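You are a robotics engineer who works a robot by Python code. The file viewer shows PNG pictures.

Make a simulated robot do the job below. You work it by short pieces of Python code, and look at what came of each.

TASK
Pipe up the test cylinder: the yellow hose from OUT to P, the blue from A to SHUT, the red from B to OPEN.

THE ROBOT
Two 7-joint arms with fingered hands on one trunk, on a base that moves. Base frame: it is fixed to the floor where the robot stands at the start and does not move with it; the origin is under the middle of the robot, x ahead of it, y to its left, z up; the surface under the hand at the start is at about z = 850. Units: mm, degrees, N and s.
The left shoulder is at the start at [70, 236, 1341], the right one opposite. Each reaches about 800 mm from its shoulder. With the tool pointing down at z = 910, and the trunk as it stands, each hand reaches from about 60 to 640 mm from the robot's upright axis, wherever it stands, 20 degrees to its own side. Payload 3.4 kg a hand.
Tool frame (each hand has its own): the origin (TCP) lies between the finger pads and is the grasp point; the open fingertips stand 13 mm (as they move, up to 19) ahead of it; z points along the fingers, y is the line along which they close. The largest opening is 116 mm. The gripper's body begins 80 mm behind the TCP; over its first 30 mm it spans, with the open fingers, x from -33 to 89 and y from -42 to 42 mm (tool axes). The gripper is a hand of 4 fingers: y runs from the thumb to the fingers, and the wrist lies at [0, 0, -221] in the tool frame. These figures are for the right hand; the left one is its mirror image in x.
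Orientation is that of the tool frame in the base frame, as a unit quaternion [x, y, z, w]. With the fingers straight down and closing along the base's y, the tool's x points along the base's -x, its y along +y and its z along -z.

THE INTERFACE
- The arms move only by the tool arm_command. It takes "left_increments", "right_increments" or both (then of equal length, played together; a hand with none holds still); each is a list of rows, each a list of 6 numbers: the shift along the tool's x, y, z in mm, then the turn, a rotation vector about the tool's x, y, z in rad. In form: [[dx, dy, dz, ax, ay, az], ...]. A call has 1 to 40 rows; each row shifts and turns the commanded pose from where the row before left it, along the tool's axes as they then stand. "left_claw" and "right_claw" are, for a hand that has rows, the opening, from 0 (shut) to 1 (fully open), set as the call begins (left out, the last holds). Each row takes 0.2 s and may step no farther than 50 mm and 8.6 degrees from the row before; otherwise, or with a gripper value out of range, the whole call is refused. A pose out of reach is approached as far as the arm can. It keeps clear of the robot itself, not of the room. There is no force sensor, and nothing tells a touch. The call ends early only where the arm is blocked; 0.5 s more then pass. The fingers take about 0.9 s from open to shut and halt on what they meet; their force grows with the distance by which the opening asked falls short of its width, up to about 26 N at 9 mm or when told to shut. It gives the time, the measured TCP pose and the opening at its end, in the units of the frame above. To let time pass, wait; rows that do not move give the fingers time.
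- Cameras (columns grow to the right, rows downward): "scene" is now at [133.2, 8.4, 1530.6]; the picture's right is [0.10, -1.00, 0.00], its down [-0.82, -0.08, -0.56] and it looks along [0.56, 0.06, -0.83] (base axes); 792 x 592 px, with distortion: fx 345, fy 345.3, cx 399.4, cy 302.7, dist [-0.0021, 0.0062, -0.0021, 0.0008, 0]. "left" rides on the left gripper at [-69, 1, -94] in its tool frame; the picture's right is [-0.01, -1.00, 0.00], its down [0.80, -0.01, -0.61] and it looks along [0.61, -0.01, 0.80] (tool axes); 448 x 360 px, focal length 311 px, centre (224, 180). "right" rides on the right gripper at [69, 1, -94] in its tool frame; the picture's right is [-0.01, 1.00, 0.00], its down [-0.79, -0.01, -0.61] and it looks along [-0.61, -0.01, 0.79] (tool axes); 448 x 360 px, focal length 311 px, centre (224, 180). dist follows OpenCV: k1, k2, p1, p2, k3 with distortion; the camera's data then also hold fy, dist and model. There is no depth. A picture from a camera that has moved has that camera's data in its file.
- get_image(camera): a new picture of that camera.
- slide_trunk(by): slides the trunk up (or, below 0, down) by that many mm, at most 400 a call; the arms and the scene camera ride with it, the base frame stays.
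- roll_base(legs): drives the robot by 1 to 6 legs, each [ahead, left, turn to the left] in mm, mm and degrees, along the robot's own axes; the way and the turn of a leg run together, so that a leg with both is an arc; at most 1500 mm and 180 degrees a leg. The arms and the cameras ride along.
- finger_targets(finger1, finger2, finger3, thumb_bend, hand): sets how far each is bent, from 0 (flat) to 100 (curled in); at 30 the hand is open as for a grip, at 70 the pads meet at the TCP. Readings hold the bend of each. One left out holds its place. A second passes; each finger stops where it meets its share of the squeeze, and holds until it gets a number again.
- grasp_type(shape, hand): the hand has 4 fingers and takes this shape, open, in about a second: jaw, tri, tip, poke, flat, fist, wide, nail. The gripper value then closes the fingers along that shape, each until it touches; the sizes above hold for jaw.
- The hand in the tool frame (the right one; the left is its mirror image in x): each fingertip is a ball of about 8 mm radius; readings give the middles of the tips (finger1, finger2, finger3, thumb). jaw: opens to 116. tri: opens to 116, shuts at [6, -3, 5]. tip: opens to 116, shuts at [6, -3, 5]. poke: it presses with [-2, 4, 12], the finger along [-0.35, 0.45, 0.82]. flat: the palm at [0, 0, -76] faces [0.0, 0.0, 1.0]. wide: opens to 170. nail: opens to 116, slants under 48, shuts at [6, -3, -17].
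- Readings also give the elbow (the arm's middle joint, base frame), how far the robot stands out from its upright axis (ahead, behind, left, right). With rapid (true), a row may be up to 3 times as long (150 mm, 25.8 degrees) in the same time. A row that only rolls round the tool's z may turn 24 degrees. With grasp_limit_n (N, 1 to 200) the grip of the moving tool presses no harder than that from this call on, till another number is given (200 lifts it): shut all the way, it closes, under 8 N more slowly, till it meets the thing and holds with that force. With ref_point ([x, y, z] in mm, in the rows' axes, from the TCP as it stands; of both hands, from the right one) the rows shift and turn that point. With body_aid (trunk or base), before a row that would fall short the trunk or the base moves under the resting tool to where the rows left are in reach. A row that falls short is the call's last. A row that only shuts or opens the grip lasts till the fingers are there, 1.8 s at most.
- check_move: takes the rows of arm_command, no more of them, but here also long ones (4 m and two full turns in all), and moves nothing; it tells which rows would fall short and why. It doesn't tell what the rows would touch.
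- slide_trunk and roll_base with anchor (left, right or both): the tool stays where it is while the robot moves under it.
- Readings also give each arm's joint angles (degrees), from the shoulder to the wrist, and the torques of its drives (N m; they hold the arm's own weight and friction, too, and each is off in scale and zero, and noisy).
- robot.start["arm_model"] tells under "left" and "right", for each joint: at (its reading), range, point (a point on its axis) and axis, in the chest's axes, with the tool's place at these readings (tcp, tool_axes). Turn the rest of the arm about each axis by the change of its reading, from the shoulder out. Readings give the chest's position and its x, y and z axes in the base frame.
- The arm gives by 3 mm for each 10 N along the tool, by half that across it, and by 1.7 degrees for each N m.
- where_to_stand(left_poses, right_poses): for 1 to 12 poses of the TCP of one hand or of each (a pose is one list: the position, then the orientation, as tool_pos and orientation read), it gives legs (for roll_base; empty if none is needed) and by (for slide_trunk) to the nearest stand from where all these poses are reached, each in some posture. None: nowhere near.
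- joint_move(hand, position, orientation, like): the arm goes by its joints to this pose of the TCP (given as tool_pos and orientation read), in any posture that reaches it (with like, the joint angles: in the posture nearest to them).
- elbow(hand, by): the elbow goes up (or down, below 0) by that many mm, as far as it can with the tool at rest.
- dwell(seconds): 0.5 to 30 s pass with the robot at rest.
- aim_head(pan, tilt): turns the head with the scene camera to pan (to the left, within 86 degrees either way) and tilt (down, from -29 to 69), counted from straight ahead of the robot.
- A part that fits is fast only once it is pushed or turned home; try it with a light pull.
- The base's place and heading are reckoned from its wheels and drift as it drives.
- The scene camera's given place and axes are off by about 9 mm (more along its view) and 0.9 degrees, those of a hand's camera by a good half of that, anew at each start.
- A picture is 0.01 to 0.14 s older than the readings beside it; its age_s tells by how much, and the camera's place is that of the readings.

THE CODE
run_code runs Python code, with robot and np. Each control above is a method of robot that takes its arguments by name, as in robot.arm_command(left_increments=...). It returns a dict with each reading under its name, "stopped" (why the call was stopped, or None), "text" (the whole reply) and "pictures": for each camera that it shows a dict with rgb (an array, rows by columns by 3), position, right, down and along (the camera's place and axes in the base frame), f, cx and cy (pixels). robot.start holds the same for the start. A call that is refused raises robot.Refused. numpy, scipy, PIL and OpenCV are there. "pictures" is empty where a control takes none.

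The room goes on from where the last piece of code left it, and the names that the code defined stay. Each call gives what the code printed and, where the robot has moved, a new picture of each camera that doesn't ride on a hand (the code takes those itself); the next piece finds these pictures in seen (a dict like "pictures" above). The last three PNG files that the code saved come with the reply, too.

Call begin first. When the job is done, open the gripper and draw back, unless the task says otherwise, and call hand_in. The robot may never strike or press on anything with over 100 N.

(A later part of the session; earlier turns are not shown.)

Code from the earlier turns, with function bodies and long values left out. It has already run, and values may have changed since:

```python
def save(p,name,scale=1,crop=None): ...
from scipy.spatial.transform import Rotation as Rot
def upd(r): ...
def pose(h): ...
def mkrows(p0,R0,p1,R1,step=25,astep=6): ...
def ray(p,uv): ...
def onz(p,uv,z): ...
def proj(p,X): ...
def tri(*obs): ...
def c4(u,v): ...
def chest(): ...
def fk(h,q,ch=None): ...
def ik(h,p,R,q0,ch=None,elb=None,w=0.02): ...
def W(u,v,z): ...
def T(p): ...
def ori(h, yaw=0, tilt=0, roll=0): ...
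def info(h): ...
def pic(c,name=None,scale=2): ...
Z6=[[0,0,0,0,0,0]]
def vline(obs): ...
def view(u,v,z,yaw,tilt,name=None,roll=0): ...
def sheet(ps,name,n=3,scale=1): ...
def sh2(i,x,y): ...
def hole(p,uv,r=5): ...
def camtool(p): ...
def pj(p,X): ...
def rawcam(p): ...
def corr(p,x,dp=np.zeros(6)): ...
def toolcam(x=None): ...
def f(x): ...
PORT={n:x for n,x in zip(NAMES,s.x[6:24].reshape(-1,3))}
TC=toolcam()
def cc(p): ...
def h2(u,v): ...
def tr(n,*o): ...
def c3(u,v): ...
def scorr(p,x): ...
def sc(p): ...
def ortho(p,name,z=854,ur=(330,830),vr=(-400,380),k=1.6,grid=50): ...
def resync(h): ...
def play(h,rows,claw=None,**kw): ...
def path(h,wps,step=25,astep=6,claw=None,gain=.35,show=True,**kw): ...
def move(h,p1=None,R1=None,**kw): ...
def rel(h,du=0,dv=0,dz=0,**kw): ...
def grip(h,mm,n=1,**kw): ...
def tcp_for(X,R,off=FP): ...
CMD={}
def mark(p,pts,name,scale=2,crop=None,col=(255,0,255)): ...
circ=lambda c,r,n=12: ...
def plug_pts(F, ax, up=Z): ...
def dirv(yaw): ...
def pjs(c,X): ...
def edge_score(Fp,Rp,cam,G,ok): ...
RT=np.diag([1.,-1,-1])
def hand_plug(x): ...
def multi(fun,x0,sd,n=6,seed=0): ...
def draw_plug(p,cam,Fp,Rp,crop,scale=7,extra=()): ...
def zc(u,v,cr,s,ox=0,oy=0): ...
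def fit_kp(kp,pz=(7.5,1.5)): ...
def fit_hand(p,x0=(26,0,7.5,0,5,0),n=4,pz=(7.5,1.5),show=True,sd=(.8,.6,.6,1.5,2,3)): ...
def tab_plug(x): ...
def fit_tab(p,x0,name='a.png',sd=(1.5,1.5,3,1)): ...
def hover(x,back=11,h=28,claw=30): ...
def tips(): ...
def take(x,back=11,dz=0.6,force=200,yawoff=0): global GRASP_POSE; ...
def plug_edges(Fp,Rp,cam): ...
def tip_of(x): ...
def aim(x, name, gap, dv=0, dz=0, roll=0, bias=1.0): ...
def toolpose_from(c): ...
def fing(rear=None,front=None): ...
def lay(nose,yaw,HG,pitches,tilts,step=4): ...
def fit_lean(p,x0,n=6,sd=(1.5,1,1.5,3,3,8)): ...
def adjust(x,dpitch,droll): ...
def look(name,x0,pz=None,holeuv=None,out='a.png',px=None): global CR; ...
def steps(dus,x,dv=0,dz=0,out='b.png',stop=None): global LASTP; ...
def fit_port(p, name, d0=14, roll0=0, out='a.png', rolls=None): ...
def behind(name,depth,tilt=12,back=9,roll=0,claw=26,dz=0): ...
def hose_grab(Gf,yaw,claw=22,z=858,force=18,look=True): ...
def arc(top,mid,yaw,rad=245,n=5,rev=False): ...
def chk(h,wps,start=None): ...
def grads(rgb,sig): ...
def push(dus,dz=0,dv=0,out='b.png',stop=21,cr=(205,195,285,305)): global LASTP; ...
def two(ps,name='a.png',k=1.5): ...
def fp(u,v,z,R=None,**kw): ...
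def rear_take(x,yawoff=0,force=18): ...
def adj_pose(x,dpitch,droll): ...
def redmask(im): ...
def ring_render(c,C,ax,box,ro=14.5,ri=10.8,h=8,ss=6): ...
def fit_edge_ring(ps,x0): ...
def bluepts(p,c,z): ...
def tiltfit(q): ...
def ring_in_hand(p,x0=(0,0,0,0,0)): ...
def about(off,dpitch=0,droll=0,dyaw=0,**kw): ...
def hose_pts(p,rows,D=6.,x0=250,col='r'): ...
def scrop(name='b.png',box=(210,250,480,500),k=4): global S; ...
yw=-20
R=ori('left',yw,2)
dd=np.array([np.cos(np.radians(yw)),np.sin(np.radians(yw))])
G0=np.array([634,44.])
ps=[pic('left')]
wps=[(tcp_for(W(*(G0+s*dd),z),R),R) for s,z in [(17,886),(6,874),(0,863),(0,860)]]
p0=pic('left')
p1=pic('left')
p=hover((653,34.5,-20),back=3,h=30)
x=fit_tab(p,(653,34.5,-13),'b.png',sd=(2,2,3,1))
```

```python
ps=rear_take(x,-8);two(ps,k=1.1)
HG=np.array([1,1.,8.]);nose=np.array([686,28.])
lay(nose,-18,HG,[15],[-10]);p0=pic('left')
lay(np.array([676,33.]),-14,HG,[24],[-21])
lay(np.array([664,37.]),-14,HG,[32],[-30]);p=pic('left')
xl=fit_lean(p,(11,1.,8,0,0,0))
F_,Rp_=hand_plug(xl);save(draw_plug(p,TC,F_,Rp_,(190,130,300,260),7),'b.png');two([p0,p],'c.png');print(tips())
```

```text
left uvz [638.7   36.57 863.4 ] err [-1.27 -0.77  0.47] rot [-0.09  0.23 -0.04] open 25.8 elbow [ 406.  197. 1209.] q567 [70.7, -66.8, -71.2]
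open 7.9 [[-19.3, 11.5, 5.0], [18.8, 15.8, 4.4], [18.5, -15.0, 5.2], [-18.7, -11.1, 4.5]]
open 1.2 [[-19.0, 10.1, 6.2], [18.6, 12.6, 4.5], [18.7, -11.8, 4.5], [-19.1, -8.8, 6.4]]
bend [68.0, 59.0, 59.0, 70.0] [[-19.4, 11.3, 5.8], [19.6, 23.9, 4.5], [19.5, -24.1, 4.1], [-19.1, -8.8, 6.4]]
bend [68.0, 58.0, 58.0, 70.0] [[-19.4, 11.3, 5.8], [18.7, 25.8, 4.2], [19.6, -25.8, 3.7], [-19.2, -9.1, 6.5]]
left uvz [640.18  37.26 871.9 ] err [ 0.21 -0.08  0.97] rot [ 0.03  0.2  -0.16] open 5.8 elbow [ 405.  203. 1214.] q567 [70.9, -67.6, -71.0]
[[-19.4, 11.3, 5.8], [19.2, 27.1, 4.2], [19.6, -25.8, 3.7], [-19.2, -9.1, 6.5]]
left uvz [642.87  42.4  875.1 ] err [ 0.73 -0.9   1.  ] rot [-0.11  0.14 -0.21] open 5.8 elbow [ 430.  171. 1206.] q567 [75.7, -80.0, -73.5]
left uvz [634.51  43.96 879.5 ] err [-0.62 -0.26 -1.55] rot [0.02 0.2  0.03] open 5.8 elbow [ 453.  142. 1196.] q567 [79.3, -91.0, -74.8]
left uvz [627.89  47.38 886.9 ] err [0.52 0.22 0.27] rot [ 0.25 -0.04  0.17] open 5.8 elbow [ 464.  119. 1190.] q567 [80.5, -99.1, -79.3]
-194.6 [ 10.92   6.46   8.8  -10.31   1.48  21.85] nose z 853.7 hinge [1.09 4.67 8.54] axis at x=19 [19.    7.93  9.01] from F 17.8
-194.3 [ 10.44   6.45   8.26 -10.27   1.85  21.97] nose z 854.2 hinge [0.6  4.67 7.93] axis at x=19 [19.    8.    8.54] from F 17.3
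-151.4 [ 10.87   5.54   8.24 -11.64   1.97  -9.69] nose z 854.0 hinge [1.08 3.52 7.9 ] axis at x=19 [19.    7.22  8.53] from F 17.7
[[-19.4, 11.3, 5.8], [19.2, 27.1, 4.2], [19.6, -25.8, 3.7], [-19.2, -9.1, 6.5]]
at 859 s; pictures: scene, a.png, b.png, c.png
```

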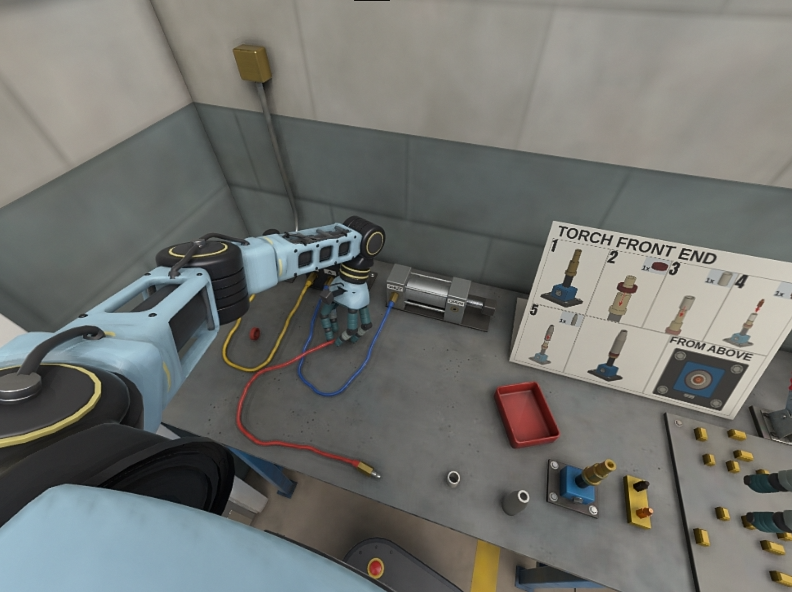

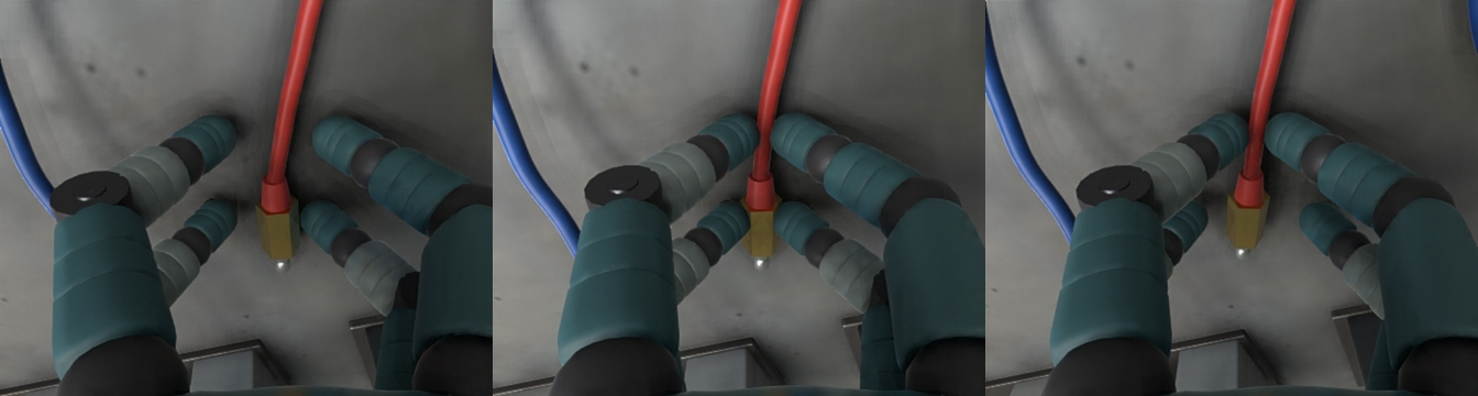

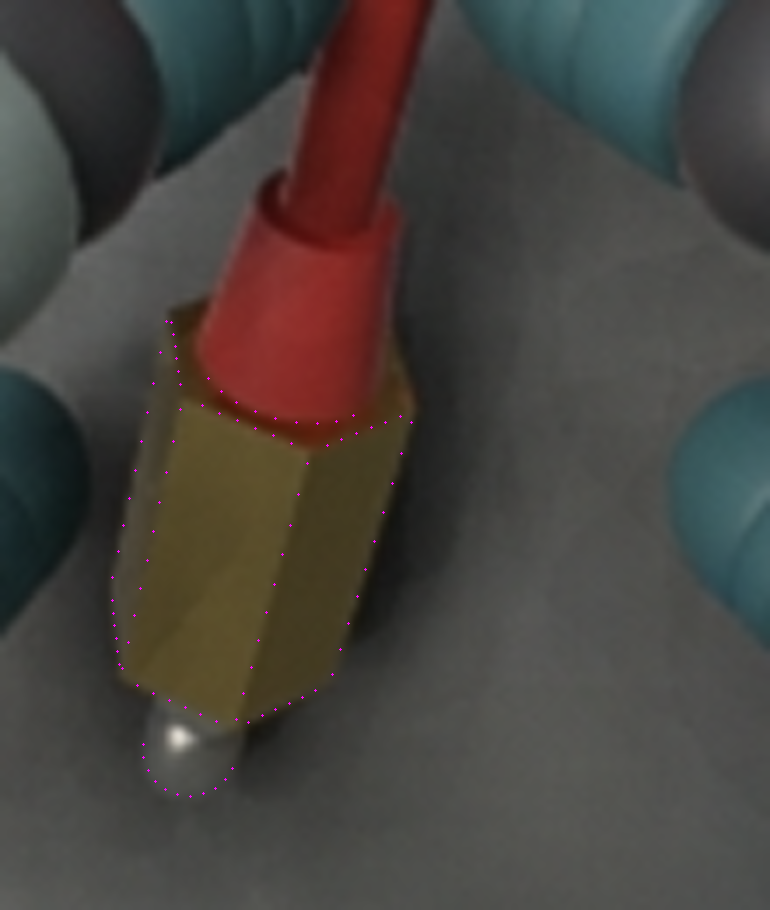

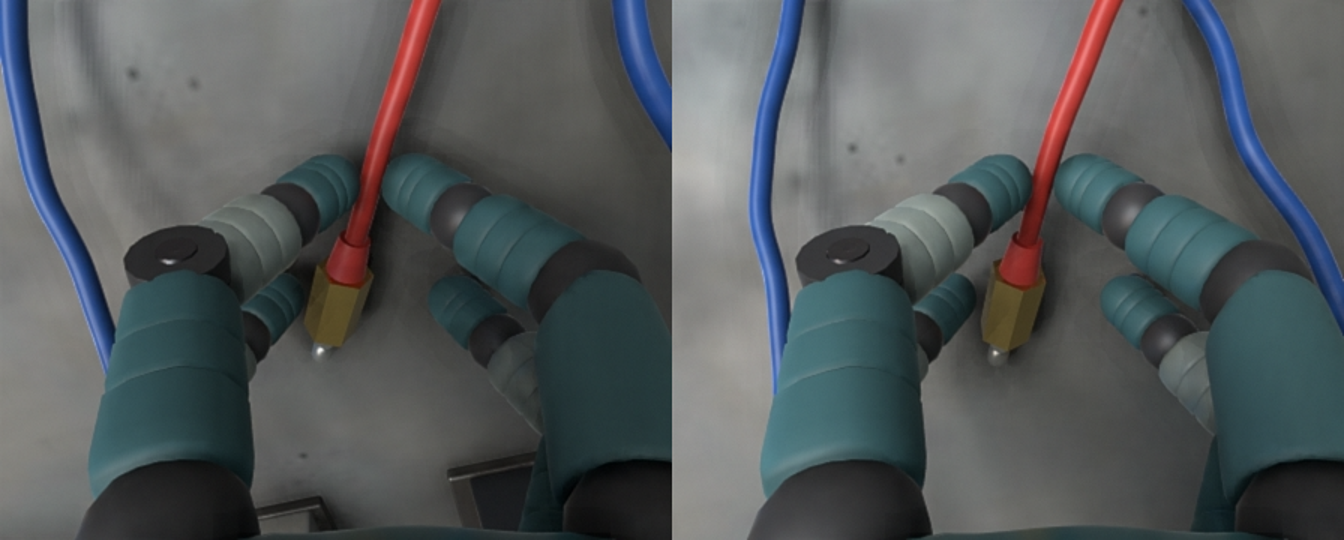

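```python
def turn_to(x,off,dyaw):
    p0,R0=CMD['left'];F,Rp=hand_plug(x);Hw=p0+R0@off
    R1=R0@Rot.from_euler('z',-dyaw,degrees=True).as_matrix();p1=Hw-R1@off
    move('left',p1,R1,step=3,astep=2.5,gain=0)
    Rn=R1.T@R0@Rp;return np.r_[R1.T@(p0+R0@x[:3]-p1),Rot.from_matrix(RT.T@Rn).as_euler('ZYX',degrees=True)]
x1=turn_to(xl,np.array([-19,1,6.]),-11);p0=pic('left');print(x1);x1=fit_lean(p0,x1,n=4)
x2=adjust(x1,-7,x1[5]-30);p=pic('left');x2=fit_lean(p,x2,n=4)
F_,Rp_=hand_plug(x2);save(draw_plug(p,TC,F_,Rp_,(190,130,300,260),7),'b.png');two([p0,p]);print(tips())
```

```text
left uvz [627.38  43.7  886.1 ] err [ 1.02  0.04 -0.61] rot [ 0.08 -0.01  0.03] open 5.7 elbow [ 464.  119. 1190.] q567 [80.5, -99.2, -89.4]
[11.41  0.65  8.8   0.69  1.48 21.85]
-186.5 [10.51  4.23  8.53 -5.74  3.89 22.21] nose z 853.7 hinge [0.58 3.23 7.85] axis at x=19 [19.    5.08  9.11] from F 17.4
-186.5 [10.53  4.23  8.55 -5.73  3.89 22.19] nose z 853.6 hinge [0.6  3.23 7.87] axis at x=19 [19.    5.08  9.13] from F 17.5
-155.6 [ 10.51   4.     8.41  -3.44   3.9  -20.32] nose z 853.5 hinge [0.55 3.4  7.73] axis at x=19 [19.    4.51  8.99] from F 17.5
left uvz [628.91  43.67 885.2 ] err [ 1.58 -0.59 -0.47] rot [ 0.04  0.12 -0.06] open 5.7 elbow [ 488.   22. 1189.] q567 [81.1, -105.1, -109.8]
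-204.6 [10.61  4.2   5.99 -5.67 -1.45 32.24] nose z 853.6 hinge [0.67 3.21 6.24] axis at x=19 [19.    5.03  5.77] from F 17.6
-204.6 [10.6   4.2   5.97 -5.68 -1.44 32.25] nose z 853.6 hinge [0.65 3.21 6.22] axis at x=19 [19.    5.04  5.76] from F 17.6
-204.6 [10.59  4.2   5.96 -5.68 -1.42 32.24] nose z 853.6 hinge [0.64 3.21 6.2 ] axis at x=19 [19.    5.04  5.75] from F 17.5
[[-19.4, 11.3, 5.8], [19.2, 27.1, 4.2], [19.6, -25.8, 3.7], [-19.2, -9.1, 6.5]]
at 862 s; pictures: scene, b.png, a.png
```

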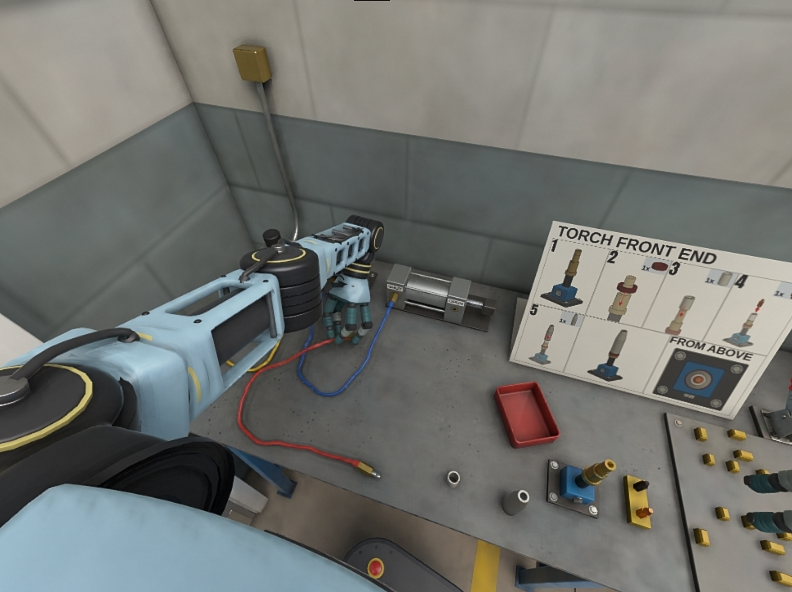

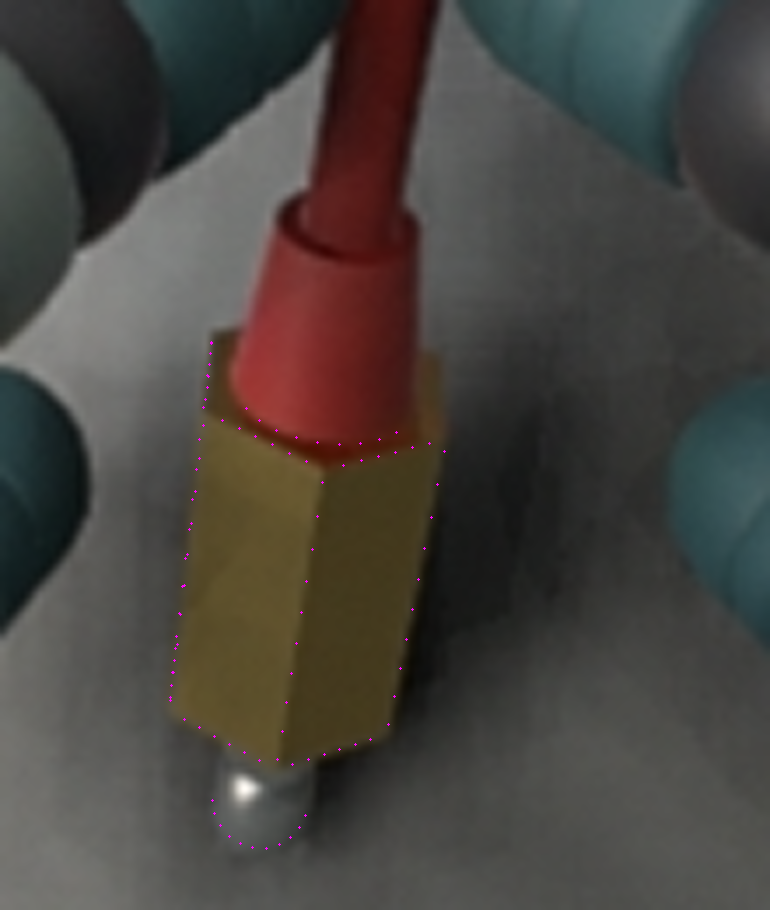

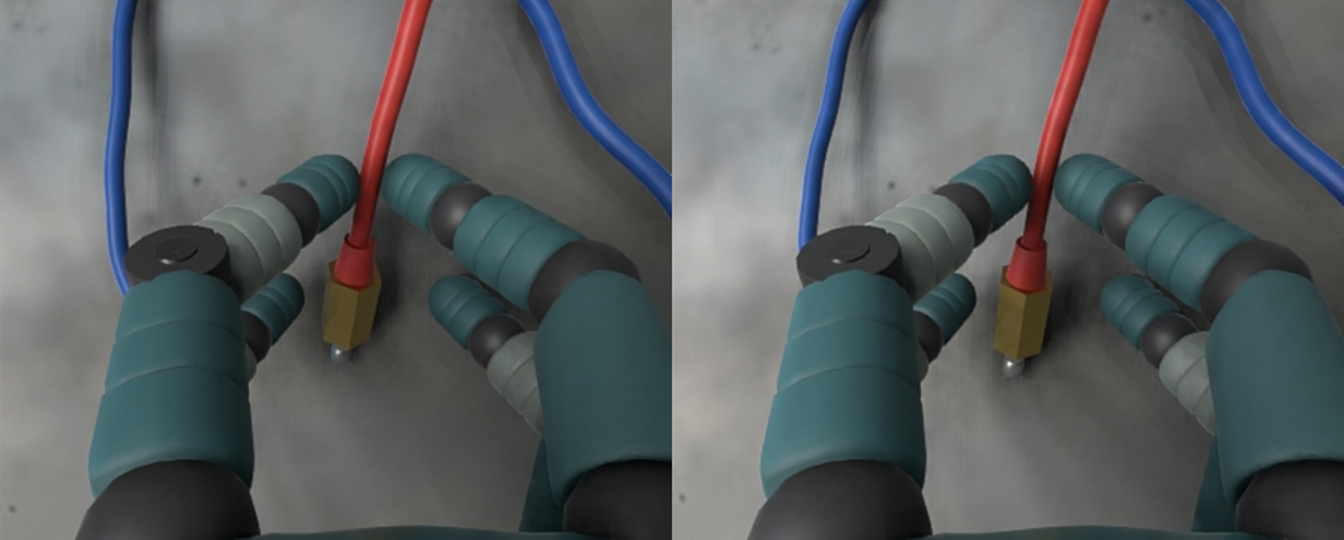

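```python
p_,R_=CMD['left'];hx=R_[:,0].copy();hx[2]=0;hx/=np.linalg.norm(hx)
move('left',p_-1.7*hx+[0,0,-2.5]+2*R_[:,1],R_,step=1.5,gain=0)
p0=pic('left');x3=fit_lean(p0,x2,n=3)
play('left',Z6,None,grasp_limit_n=18)
fing(None,85);fing(None,85)
p1=pic('left')
rel('left',dz=15,step=3);print(tips())
p=pic('left');xh=fit_hand(p,x3,pz=(x3[2],1.),n=6,sd=(1,1.2,.8,3,2,3))
F_,Rp_=hand_plug(xh);save(draw_plug(p,TC,F_,Rp_,(190,130,300,260),7),'b.png');two([p0,p1,p],k=1.1)
```

```text
left uvz [627.19  42.41 883.2 ] err [ 2.   -0.8  -0.38] rot [ 0.14  0.23 -0.23] open 5.7 elbow [ 488.   24. 1182.] q567 [86.4, -104.5, -108.7]
-204.1 [10.35  4.32  4.66 -5.82 -4.04 31.47] nose z 853.8 hinge [0.42 3.31 5.37] axis at x=19 [19.    5.21  4.05] from F 17.3
-204.1 [10.33  4.33  4.64 -5.82 -4.05 31.5 ] nose z 853.8 hinge [0.41 3.31 5.35] axis at x=19 [19.    5.21  4.02] from F 17.3
-204.1 [10.32  4.32  4.63 -5.8  -4.03 31.53] nose z 853.8 hinge [0.4  3.31 5.34] axis at x=19 [19.    5.2   4.02] from F 17.3
bend [67.0, 67.0, 67.0, 70.0] [[-19.4, 11.3, 5.8], [18.9, 13.3, 1.9], [18.6, -13.2, 1.7], [-19.2, -9.1, 6.5]]
bend [67.0, 67.0, 67.0, 70.0] [[-19.4, 11.3, 5.8], [18.9, 12.6, 2.5], [18.6, -13.2, 1.7], [-19.2, -9.1, 6.5]]
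left uvz [624.78  43.06 898.7 ] err [-0.41 -0.16  0.12] rot [ 0.14  0.23 -0.23] open 5.5 elbow [ 486.   69. 1191.] q567 [87.5, -106.4, -100.8]
[[-19.4, 11.3, 5.8], [18.9, 12.6, 2.5], [18.6, -13.2, 1.7], [-19.2, -9.1, 6.5]]
-115.0 [12.2   7.11  5.52  0.72 -6.6  34.37] tip [53.91  6.59  0.69]
-100.2 [ 11.72   4.02   5.19 -12.1   -9.08  36.72] tip [52.28 12.71 -1.44]
at 868 s; pictures: scene, b.png, a.png
```

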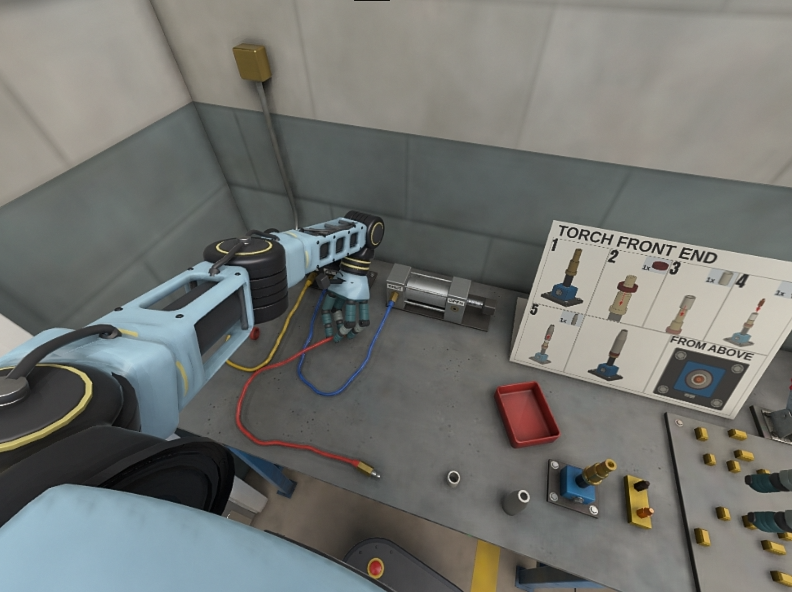

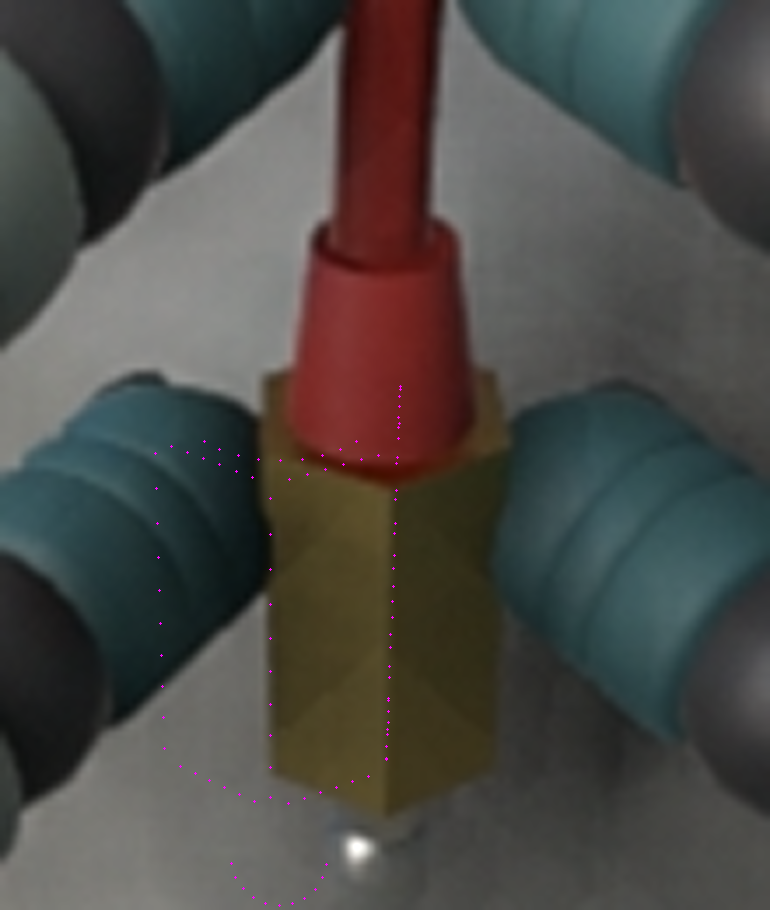

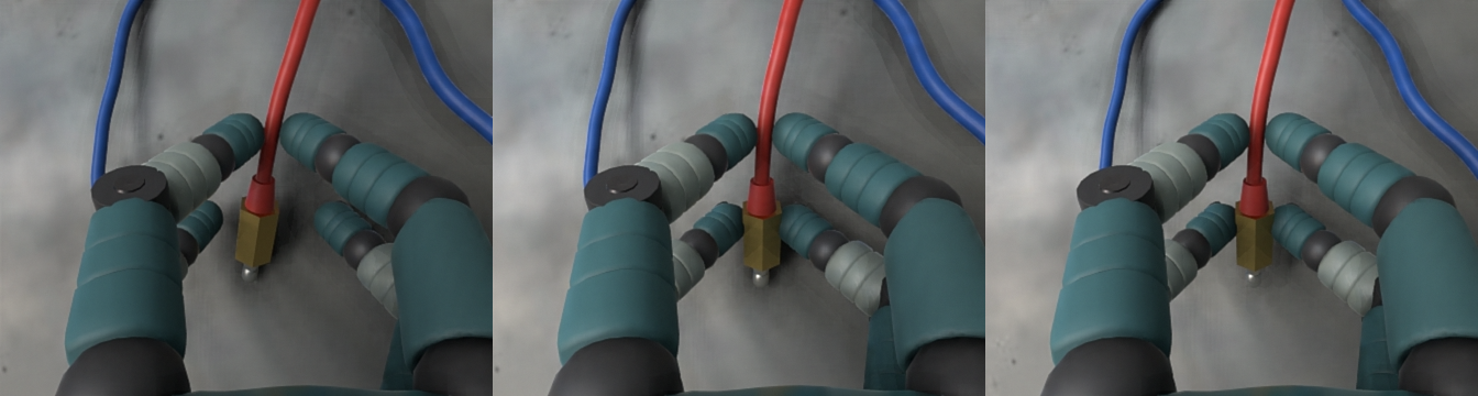

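```python
xh=fit_hand(p,(11,.7,4.3,1.5,-7,30),pz=(4.4,.7),n=6)
pa,Ra=aim(xh,'B',65,roll=12)
path('left',[(pa+[0,0,8],Ra),(pa,Ra)],step=6,astep=3.5)
xh,e,p=look('B',xh,out=None)
pa,Ra=aim(xh,'B',25,roll=12);move('left',pa,Ra,step=5)
xh,e,p=look('B',xh,out='b.png');two([p],k=2)
```

```text
-186.3 [11.58  0.77  4.47  1.82 -7.72 29.02] tip [53.18 -0.55 -1.17]
-186.3 [11.56  0.76  4.44  1.81 -7.7  29.03] tip [53.16 -0.55 -1.19]
left uvz [638.8   77.43 909.4 ] err [-1.79  0.15 -0.52] rot [-0.13  0.29 -0.33] open 5.5 elbow [ 421.  192. 1223.] q567 [70.4, -85.3, -51.4]
plug [11.66  0.65  4.59  1.45 -8.27 29.33] | yaw -1.0 pitchdown -0.2
tip [691.94  76.69 903.84] hole seen [758.4   77.6  903.92] area 107 hole-tip [66.46  0.9   0.09] port-tip [66.59  0.53  0.9 ] tips [[-19.4, 11.3, 5.8], [18.9, 12.6, 2.5], [18.6, -13.2, 1.7], [-19.2, -9.1, 6.5]]
left uvz [680.56  76.3  909.2 ] err [-0.01 -0.74 -0.91] rot [-0.19  0.09  0.16] open 5.5 elbow [ 447.  164. 1217.] q567 [70.4, -86.4, -57.0]
plug [11.83  0.71  4.71  1.52 -8.76 29.1 ] | yaw -0.1 pitchdown -0.4
tip [733.84  76.58 903.97] hole seen [758.4   77.87 904.57] area 83 hole-tip [24.56  1.29  0.6 ] port-tip [24.69  0.64  0.77] tips [[-19.4, 11.3, 5.8], [18.9, 12.6, 2.5], [18.6, -13.2, 1.7], [-19.2, -9.1, 6.5]]
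at 874 s; pictures: scene, b.png, a.png
```

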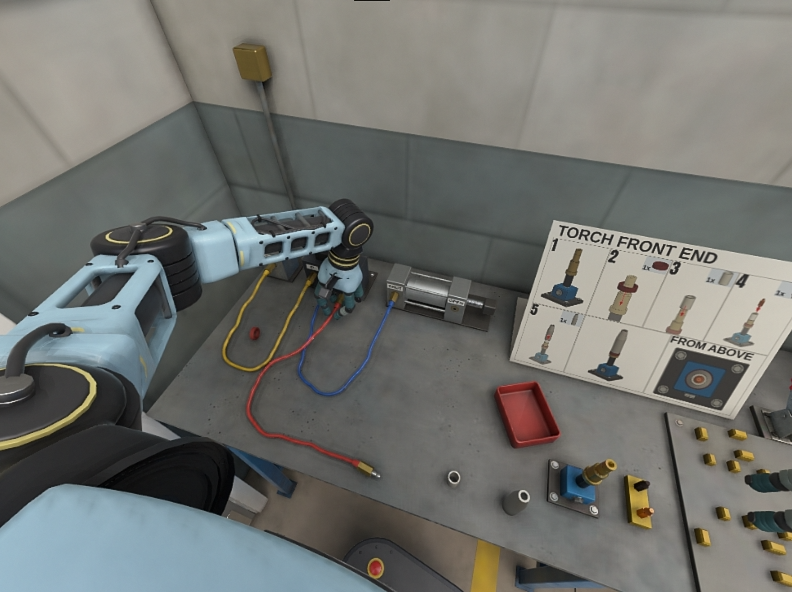

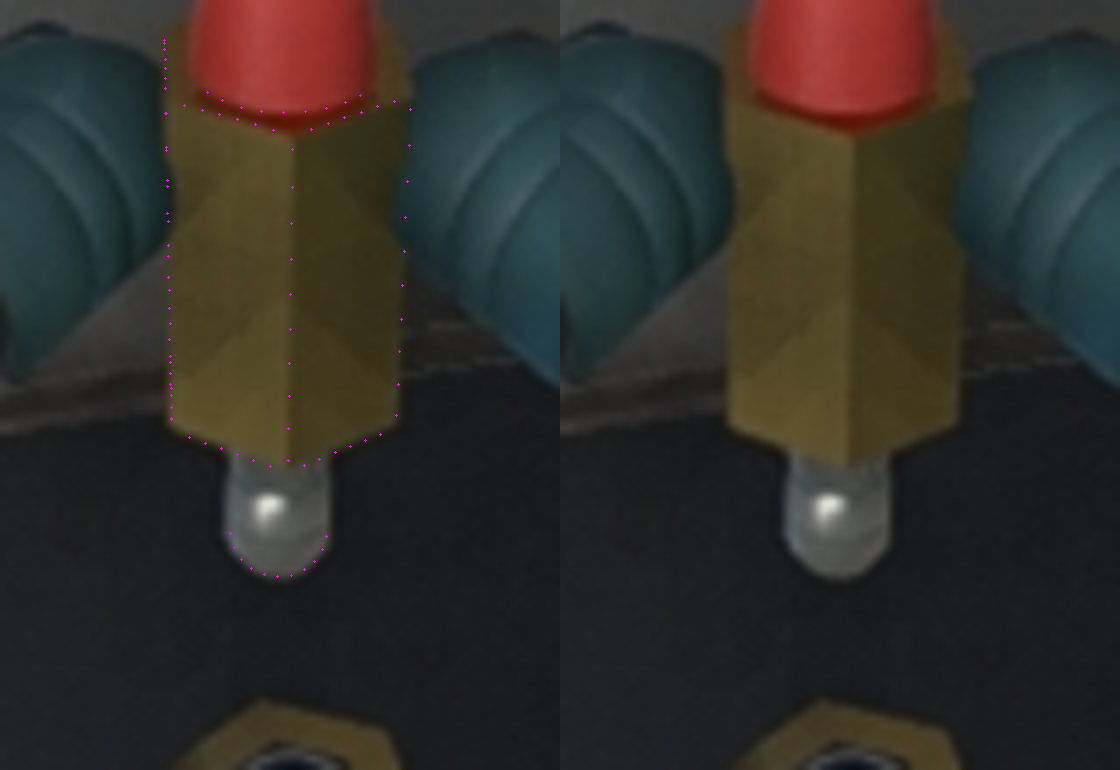

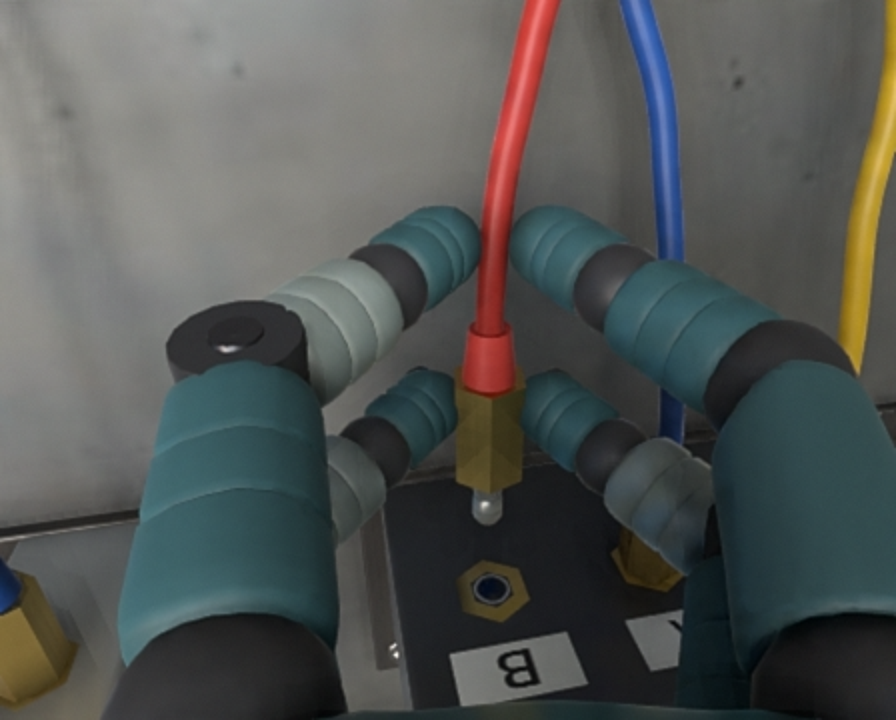

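```python
rel('left',du=12,dv=.9,dz=.6,step=3)
xh,e,p=look('B',xh,out='b.png')
```

```text
left uvz [695.04  77.38 911.  ] err [ 2.47 -0.31  0.61] rot [-0.02 -0.07  0.08] open 5.5 elbow [ 456.  155. 1216.] q567 [70.3, -86.6, -59.4]
plug [11.82  0.64  4.73  1.31 -8.2  28.85] | yaw -0.3 pitchdown 0.1
tip [747.71  77.68 905.73] hole seen [758.4   77.7  906.05] area 116 hole-tip [10.69  0.02  0.33] port-tip [10.82 -0.46 -0.99] tips [[-19.4, 11.3, 5.8], [18.9, 12.6, 2.5], [18.6, -13.2, 1.7], [-19.2, -9.1, 6.5]]
at 875 s; pictures: scene, b.png
```

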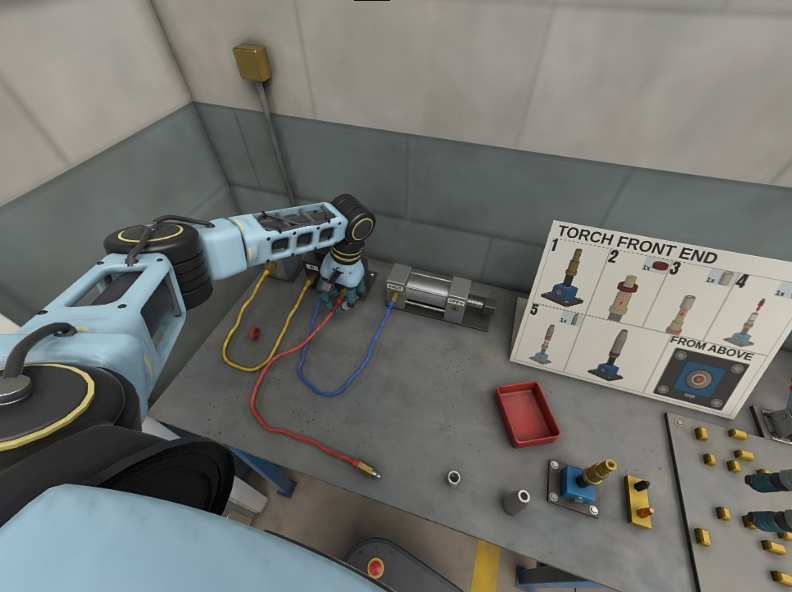

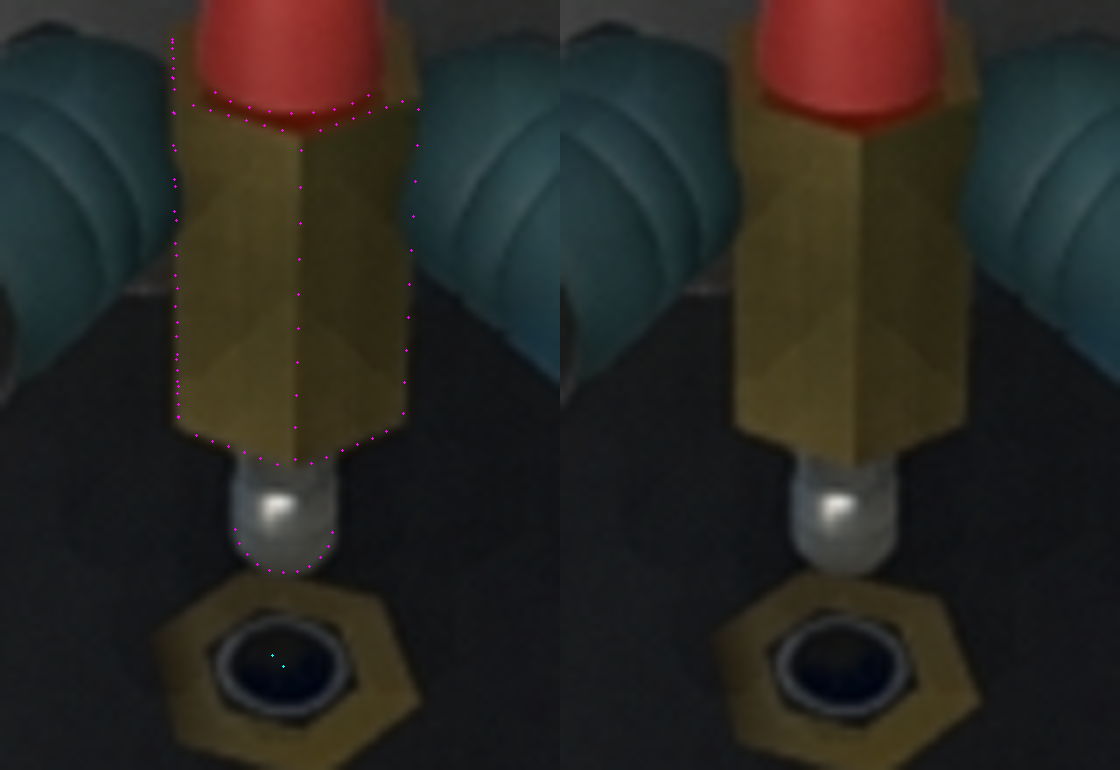

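```python
xh=steps([4,3,3,3,3,3,2,2,2,1.5],xh,stop=1.2)
```

```text
cmd u 696.6 tcp [697.24  78.28 911.61] plug [11.84  0.58  4.74  1.13 -8.16 28.86] tip [750.36  78.43 905.97] tq567 [-0.24, -0.22, 0.17]
cmd u 699.6 tcp [700.43  77.57 909.6 ] plug [11.88  0.7   4.78  1.42 -8.43 28.86] tip [753.57  77.79 904.14] tq567 [-0.31, -0.18, 0.19]
cmd u 702.6 tcp [703.54  77.93 911.03] plug [12.09  0.64  4.97  1.29 -8.78 28.69] tip [756.87  78.06 905.58] tq567 [-0.28, -0.23, 0.16]
cmd u 705.6 tcp [707.04  77.31 909.55] plug [12.19  0.47  5.09  0.96 -8.38 29.14] tip [760.47  77.46 903.69] tq567 [-0.3, -0.17, 0.2]
cmd u 708.6 tcp [709.51  76.93 910.61] plug [12.21  0.62  5.14  1.31 -8.61 28.73] tip [762.94  77.24 904.83] tq567 [-0.23, -0.19, 0.16]
cmd u 711.6 tcp [711.1   77.11 910.14] plug [11.67  0.72  5.06  1.83 -7.77 28.65] tip [764.    77.71 903.89] tq567 [-0.64, 0.7, 0.16]
cmd u 713.6 tcp [712.86  77.36 909.94] plug [11.46  0.64  4.99  1.59 -7.35 28.46] tip [765.57  77.93 903.46] tq567 [-0.8, 1.0, 0.21]
cmd u 715.6 tcp [715.39  77.57 909.38] plug [11.58  0.62  5.02  1.65 -7.99 27.67] tip [768.21  78.16 903.38] tq567 [-0.65, 0.66, 0.15]
cmd u 717.6 tcp [716.44  77.   909.46] plug [11.25  0.5   4.92  1.11 -7.61 29.46] tip [768.95  77.42 903.25] tq567 [-0.78, 0.84, 0.16]
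cmd u 719.1 tcp [718.14  78.17 909.62] plug [ 9.73  0.72  4.86  0.6  -6.63 29.15] tip [769.13  78.06 902.83] tq567 [-0.92, 1.03, 0.19]
at 883 s; pictures: scene, b.png
```

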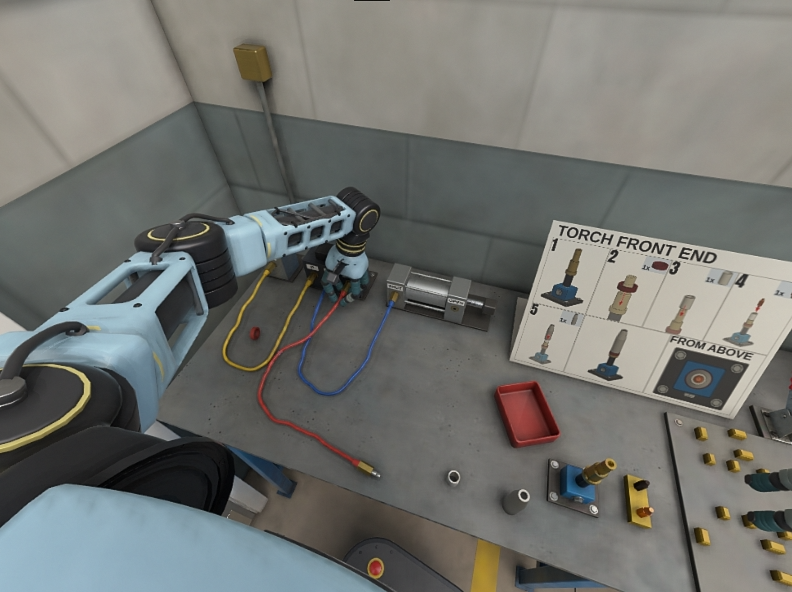

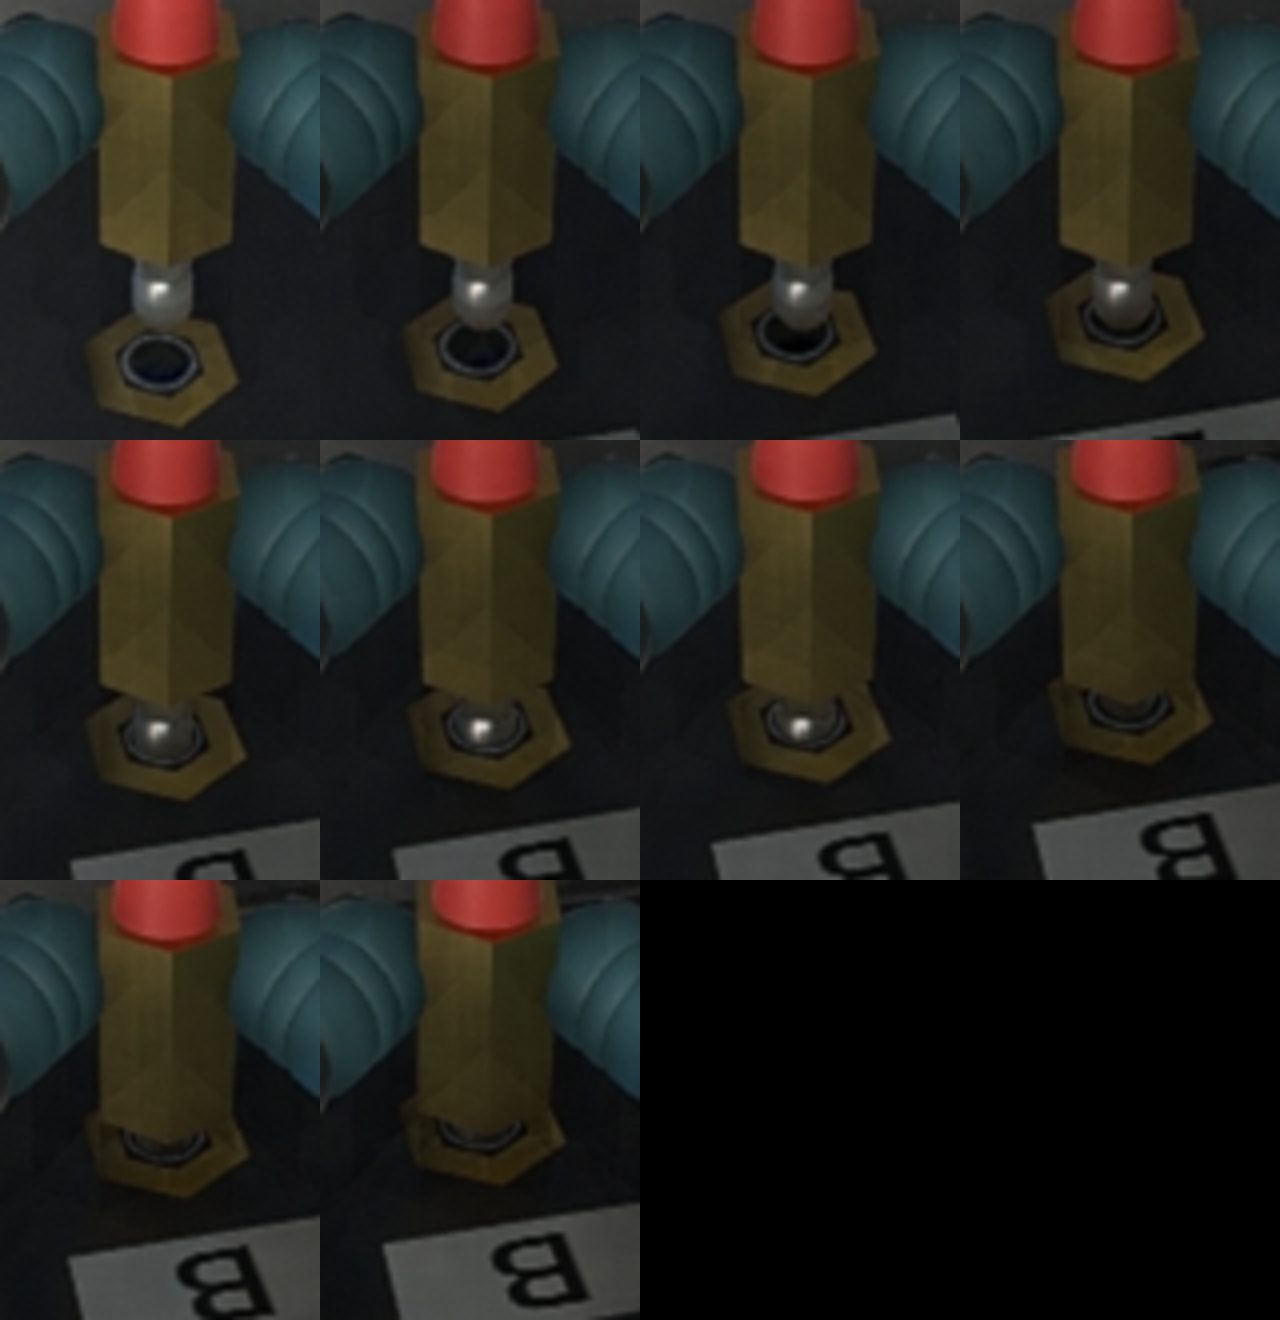

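```python
rel('left',du=-1.5,step=1.5)
grip('left',28,n=2)
p0=pic('left')
p_,R_=CMD['left'];move('left',p_+R_@[0,0,-25],R_,step=5,gain=0)
R=ori('left',0,11,8);G=PORT['B']+W(10.8-51,0,.3)
move('left',tcp_for(G+R@[0,0,-25],R),R,step=8,astep=3,claw=28/116)
p=pic('left');two([p0,p]);ortho(cc(p),'c.png',z=900,ur=(620,770),vr=(0,150),k=5,grid=20)
```

```text
left uvz [718.03  78.49 909.6 ] err [ 0.47  0.81 -0.79] rot [-0.02  0.05 -0.02] open 5.7 elbow [ 466.  129. 1210.] q567 [69.7, -86.3, -64.6]
open 29.3 [[-19.3, 22.0, 3.9], [18.6, 22.8, 4.8], [19.1, -22.4, 4.8], [-19.2, -22.3, 4.4]]
left uvz [722.03  72.07 935.2 ] err [ 1.28 -0.49  0.55] rot [ 0.08 -0.2   0.06] open 28.7 elbow [ 466.  130. 1222.] q567 [69.8, -89.6, -63.5]
left uvz [696.6   73.34 930.8 ] err [ 2.55 -0.36  0.68] rot [0.41 0.12 0.03] open 28.7 elbow [ 411.  208. 1234.] q567 [61.3, -72.1, -47.2]
at 888 s; pictures: scene, a.png, c.png
```

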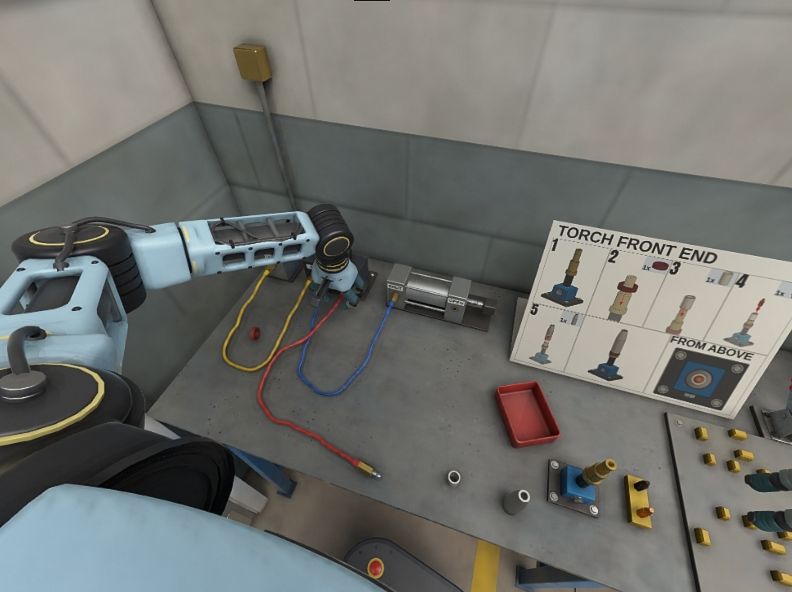

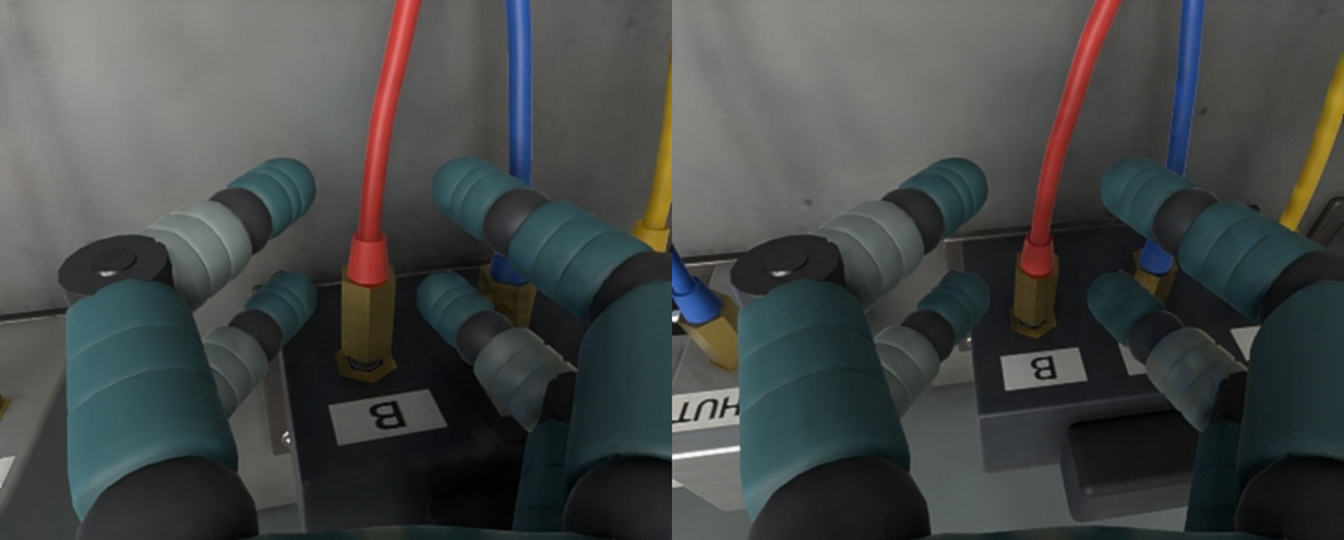

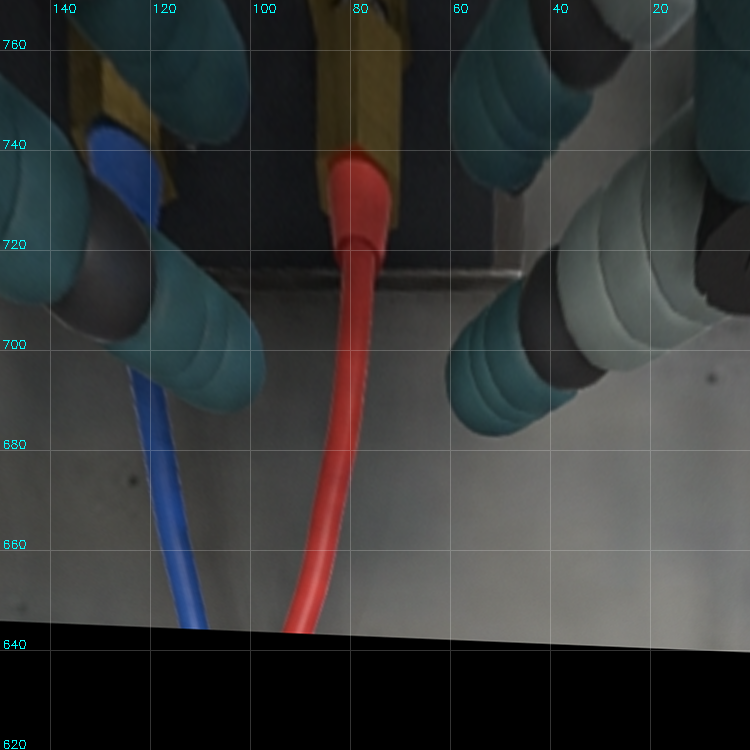

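```python
p0=behind('B',10.8,tilt=11,roll=8,dz=.3)
grip('left',0,n=1,grasp_limit_n=10);grip('left',0,n=3,grasp_limit_n=200)
p1=pic('left');two([p0,p1])
push([2]*8)
```

```text
left uvz [695.73  73.12 929.8 ] err [ 1.68 -0.57 -0.32] rot [-0.07  0.05  0.21] open 25.3 elbow [ 407.  206. 1232.] q567 [61.7, -71.7, -47.2]
left uvz [699.33  78.26 905.7 ] err [ 0.51  1.15 -0.12] rot [-0.07  0.05  0.21] open 25.9 elbow [ 410.  201. 1222.] q567 [60.5, -68.5, -47.9]
front pair off by [ 0.34  0.49 -0.82]
open 1.6 [[-19.7, 7.1, 5.3], [19.0, 9.4, 5.3], [18.9, -10.7, 5.1], [-18.9, -11.6, 5.1]]
open 1.4 [[-19.1, 5.9, 4.8], [19.3, 8.7, 5.1], [18.9, -10.7, 5.1], [-18.9, -11.6, 5.1]]
cmd [700.82  77.11 905.82] tcp [699.09  77.98 905.47] F~5 tq567 [-0.93, 0.91, 0.2] front [[19.3, 8.7, 5.1], [18.9, -10.7, 5.1]]
cmd [702.82  77.11 905.82] tcp [699.7   76.37 906.03] F~9 tq567 [-1.51, 1.6, 0.13] front [[19.3, 8.7, 5.1], [18.9, -10.7, 5.1]]
cmd [704.82  77.11 905.82] tcp [700.32  77.61 905.59] F~11 tq567 [-1.76, 1.92, 0.17] front [[19.3, 8.7, 5.1], [18.9, -10.7, 5.1]]
cmd [706.82  77.11 905.82] tcp [701.06  76.79 906.23] F~14 tq567 [-2.15, 2.5, 0.24] front [[19.3, 8.7, 5.1], [18.9, -10.7, 5.1]]
cmd [708.82  77.11 905.82] tcp [701.23  77.85 905.59] F~16 tq567 [-2.34, 2.89, 0.15] front [[19.3, 8.7, 5.1], [18.9, -10.7, 5.1]]
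cmd [710.82  77.11 905.82] tcp [706.01  76.91 906.54] F~15 tq567 [-2.25, 2.69, 0.18] front [[19.3, 8.7, 5.1], [18.9, -10.7, 5.1]]
cmd [712.82  77.11 905.82] tcp [706.22  76.9  906.96] F~16 tq567 [-2.4, 2.9, 0.1] front [[19.3, 8.7, 5.1], [18.9, -10.7, 5.1]]
cmd [714.82  77.11 905.82] tcp [706.05  77.02 907.13] F~20 tq567 [-3.08, 3.5, 0.18] front [[19.3, 8.7, 5.1], [18.9, -10.7, 5.1]]
at 899 s; pictures: scene, a.png, b.png
```

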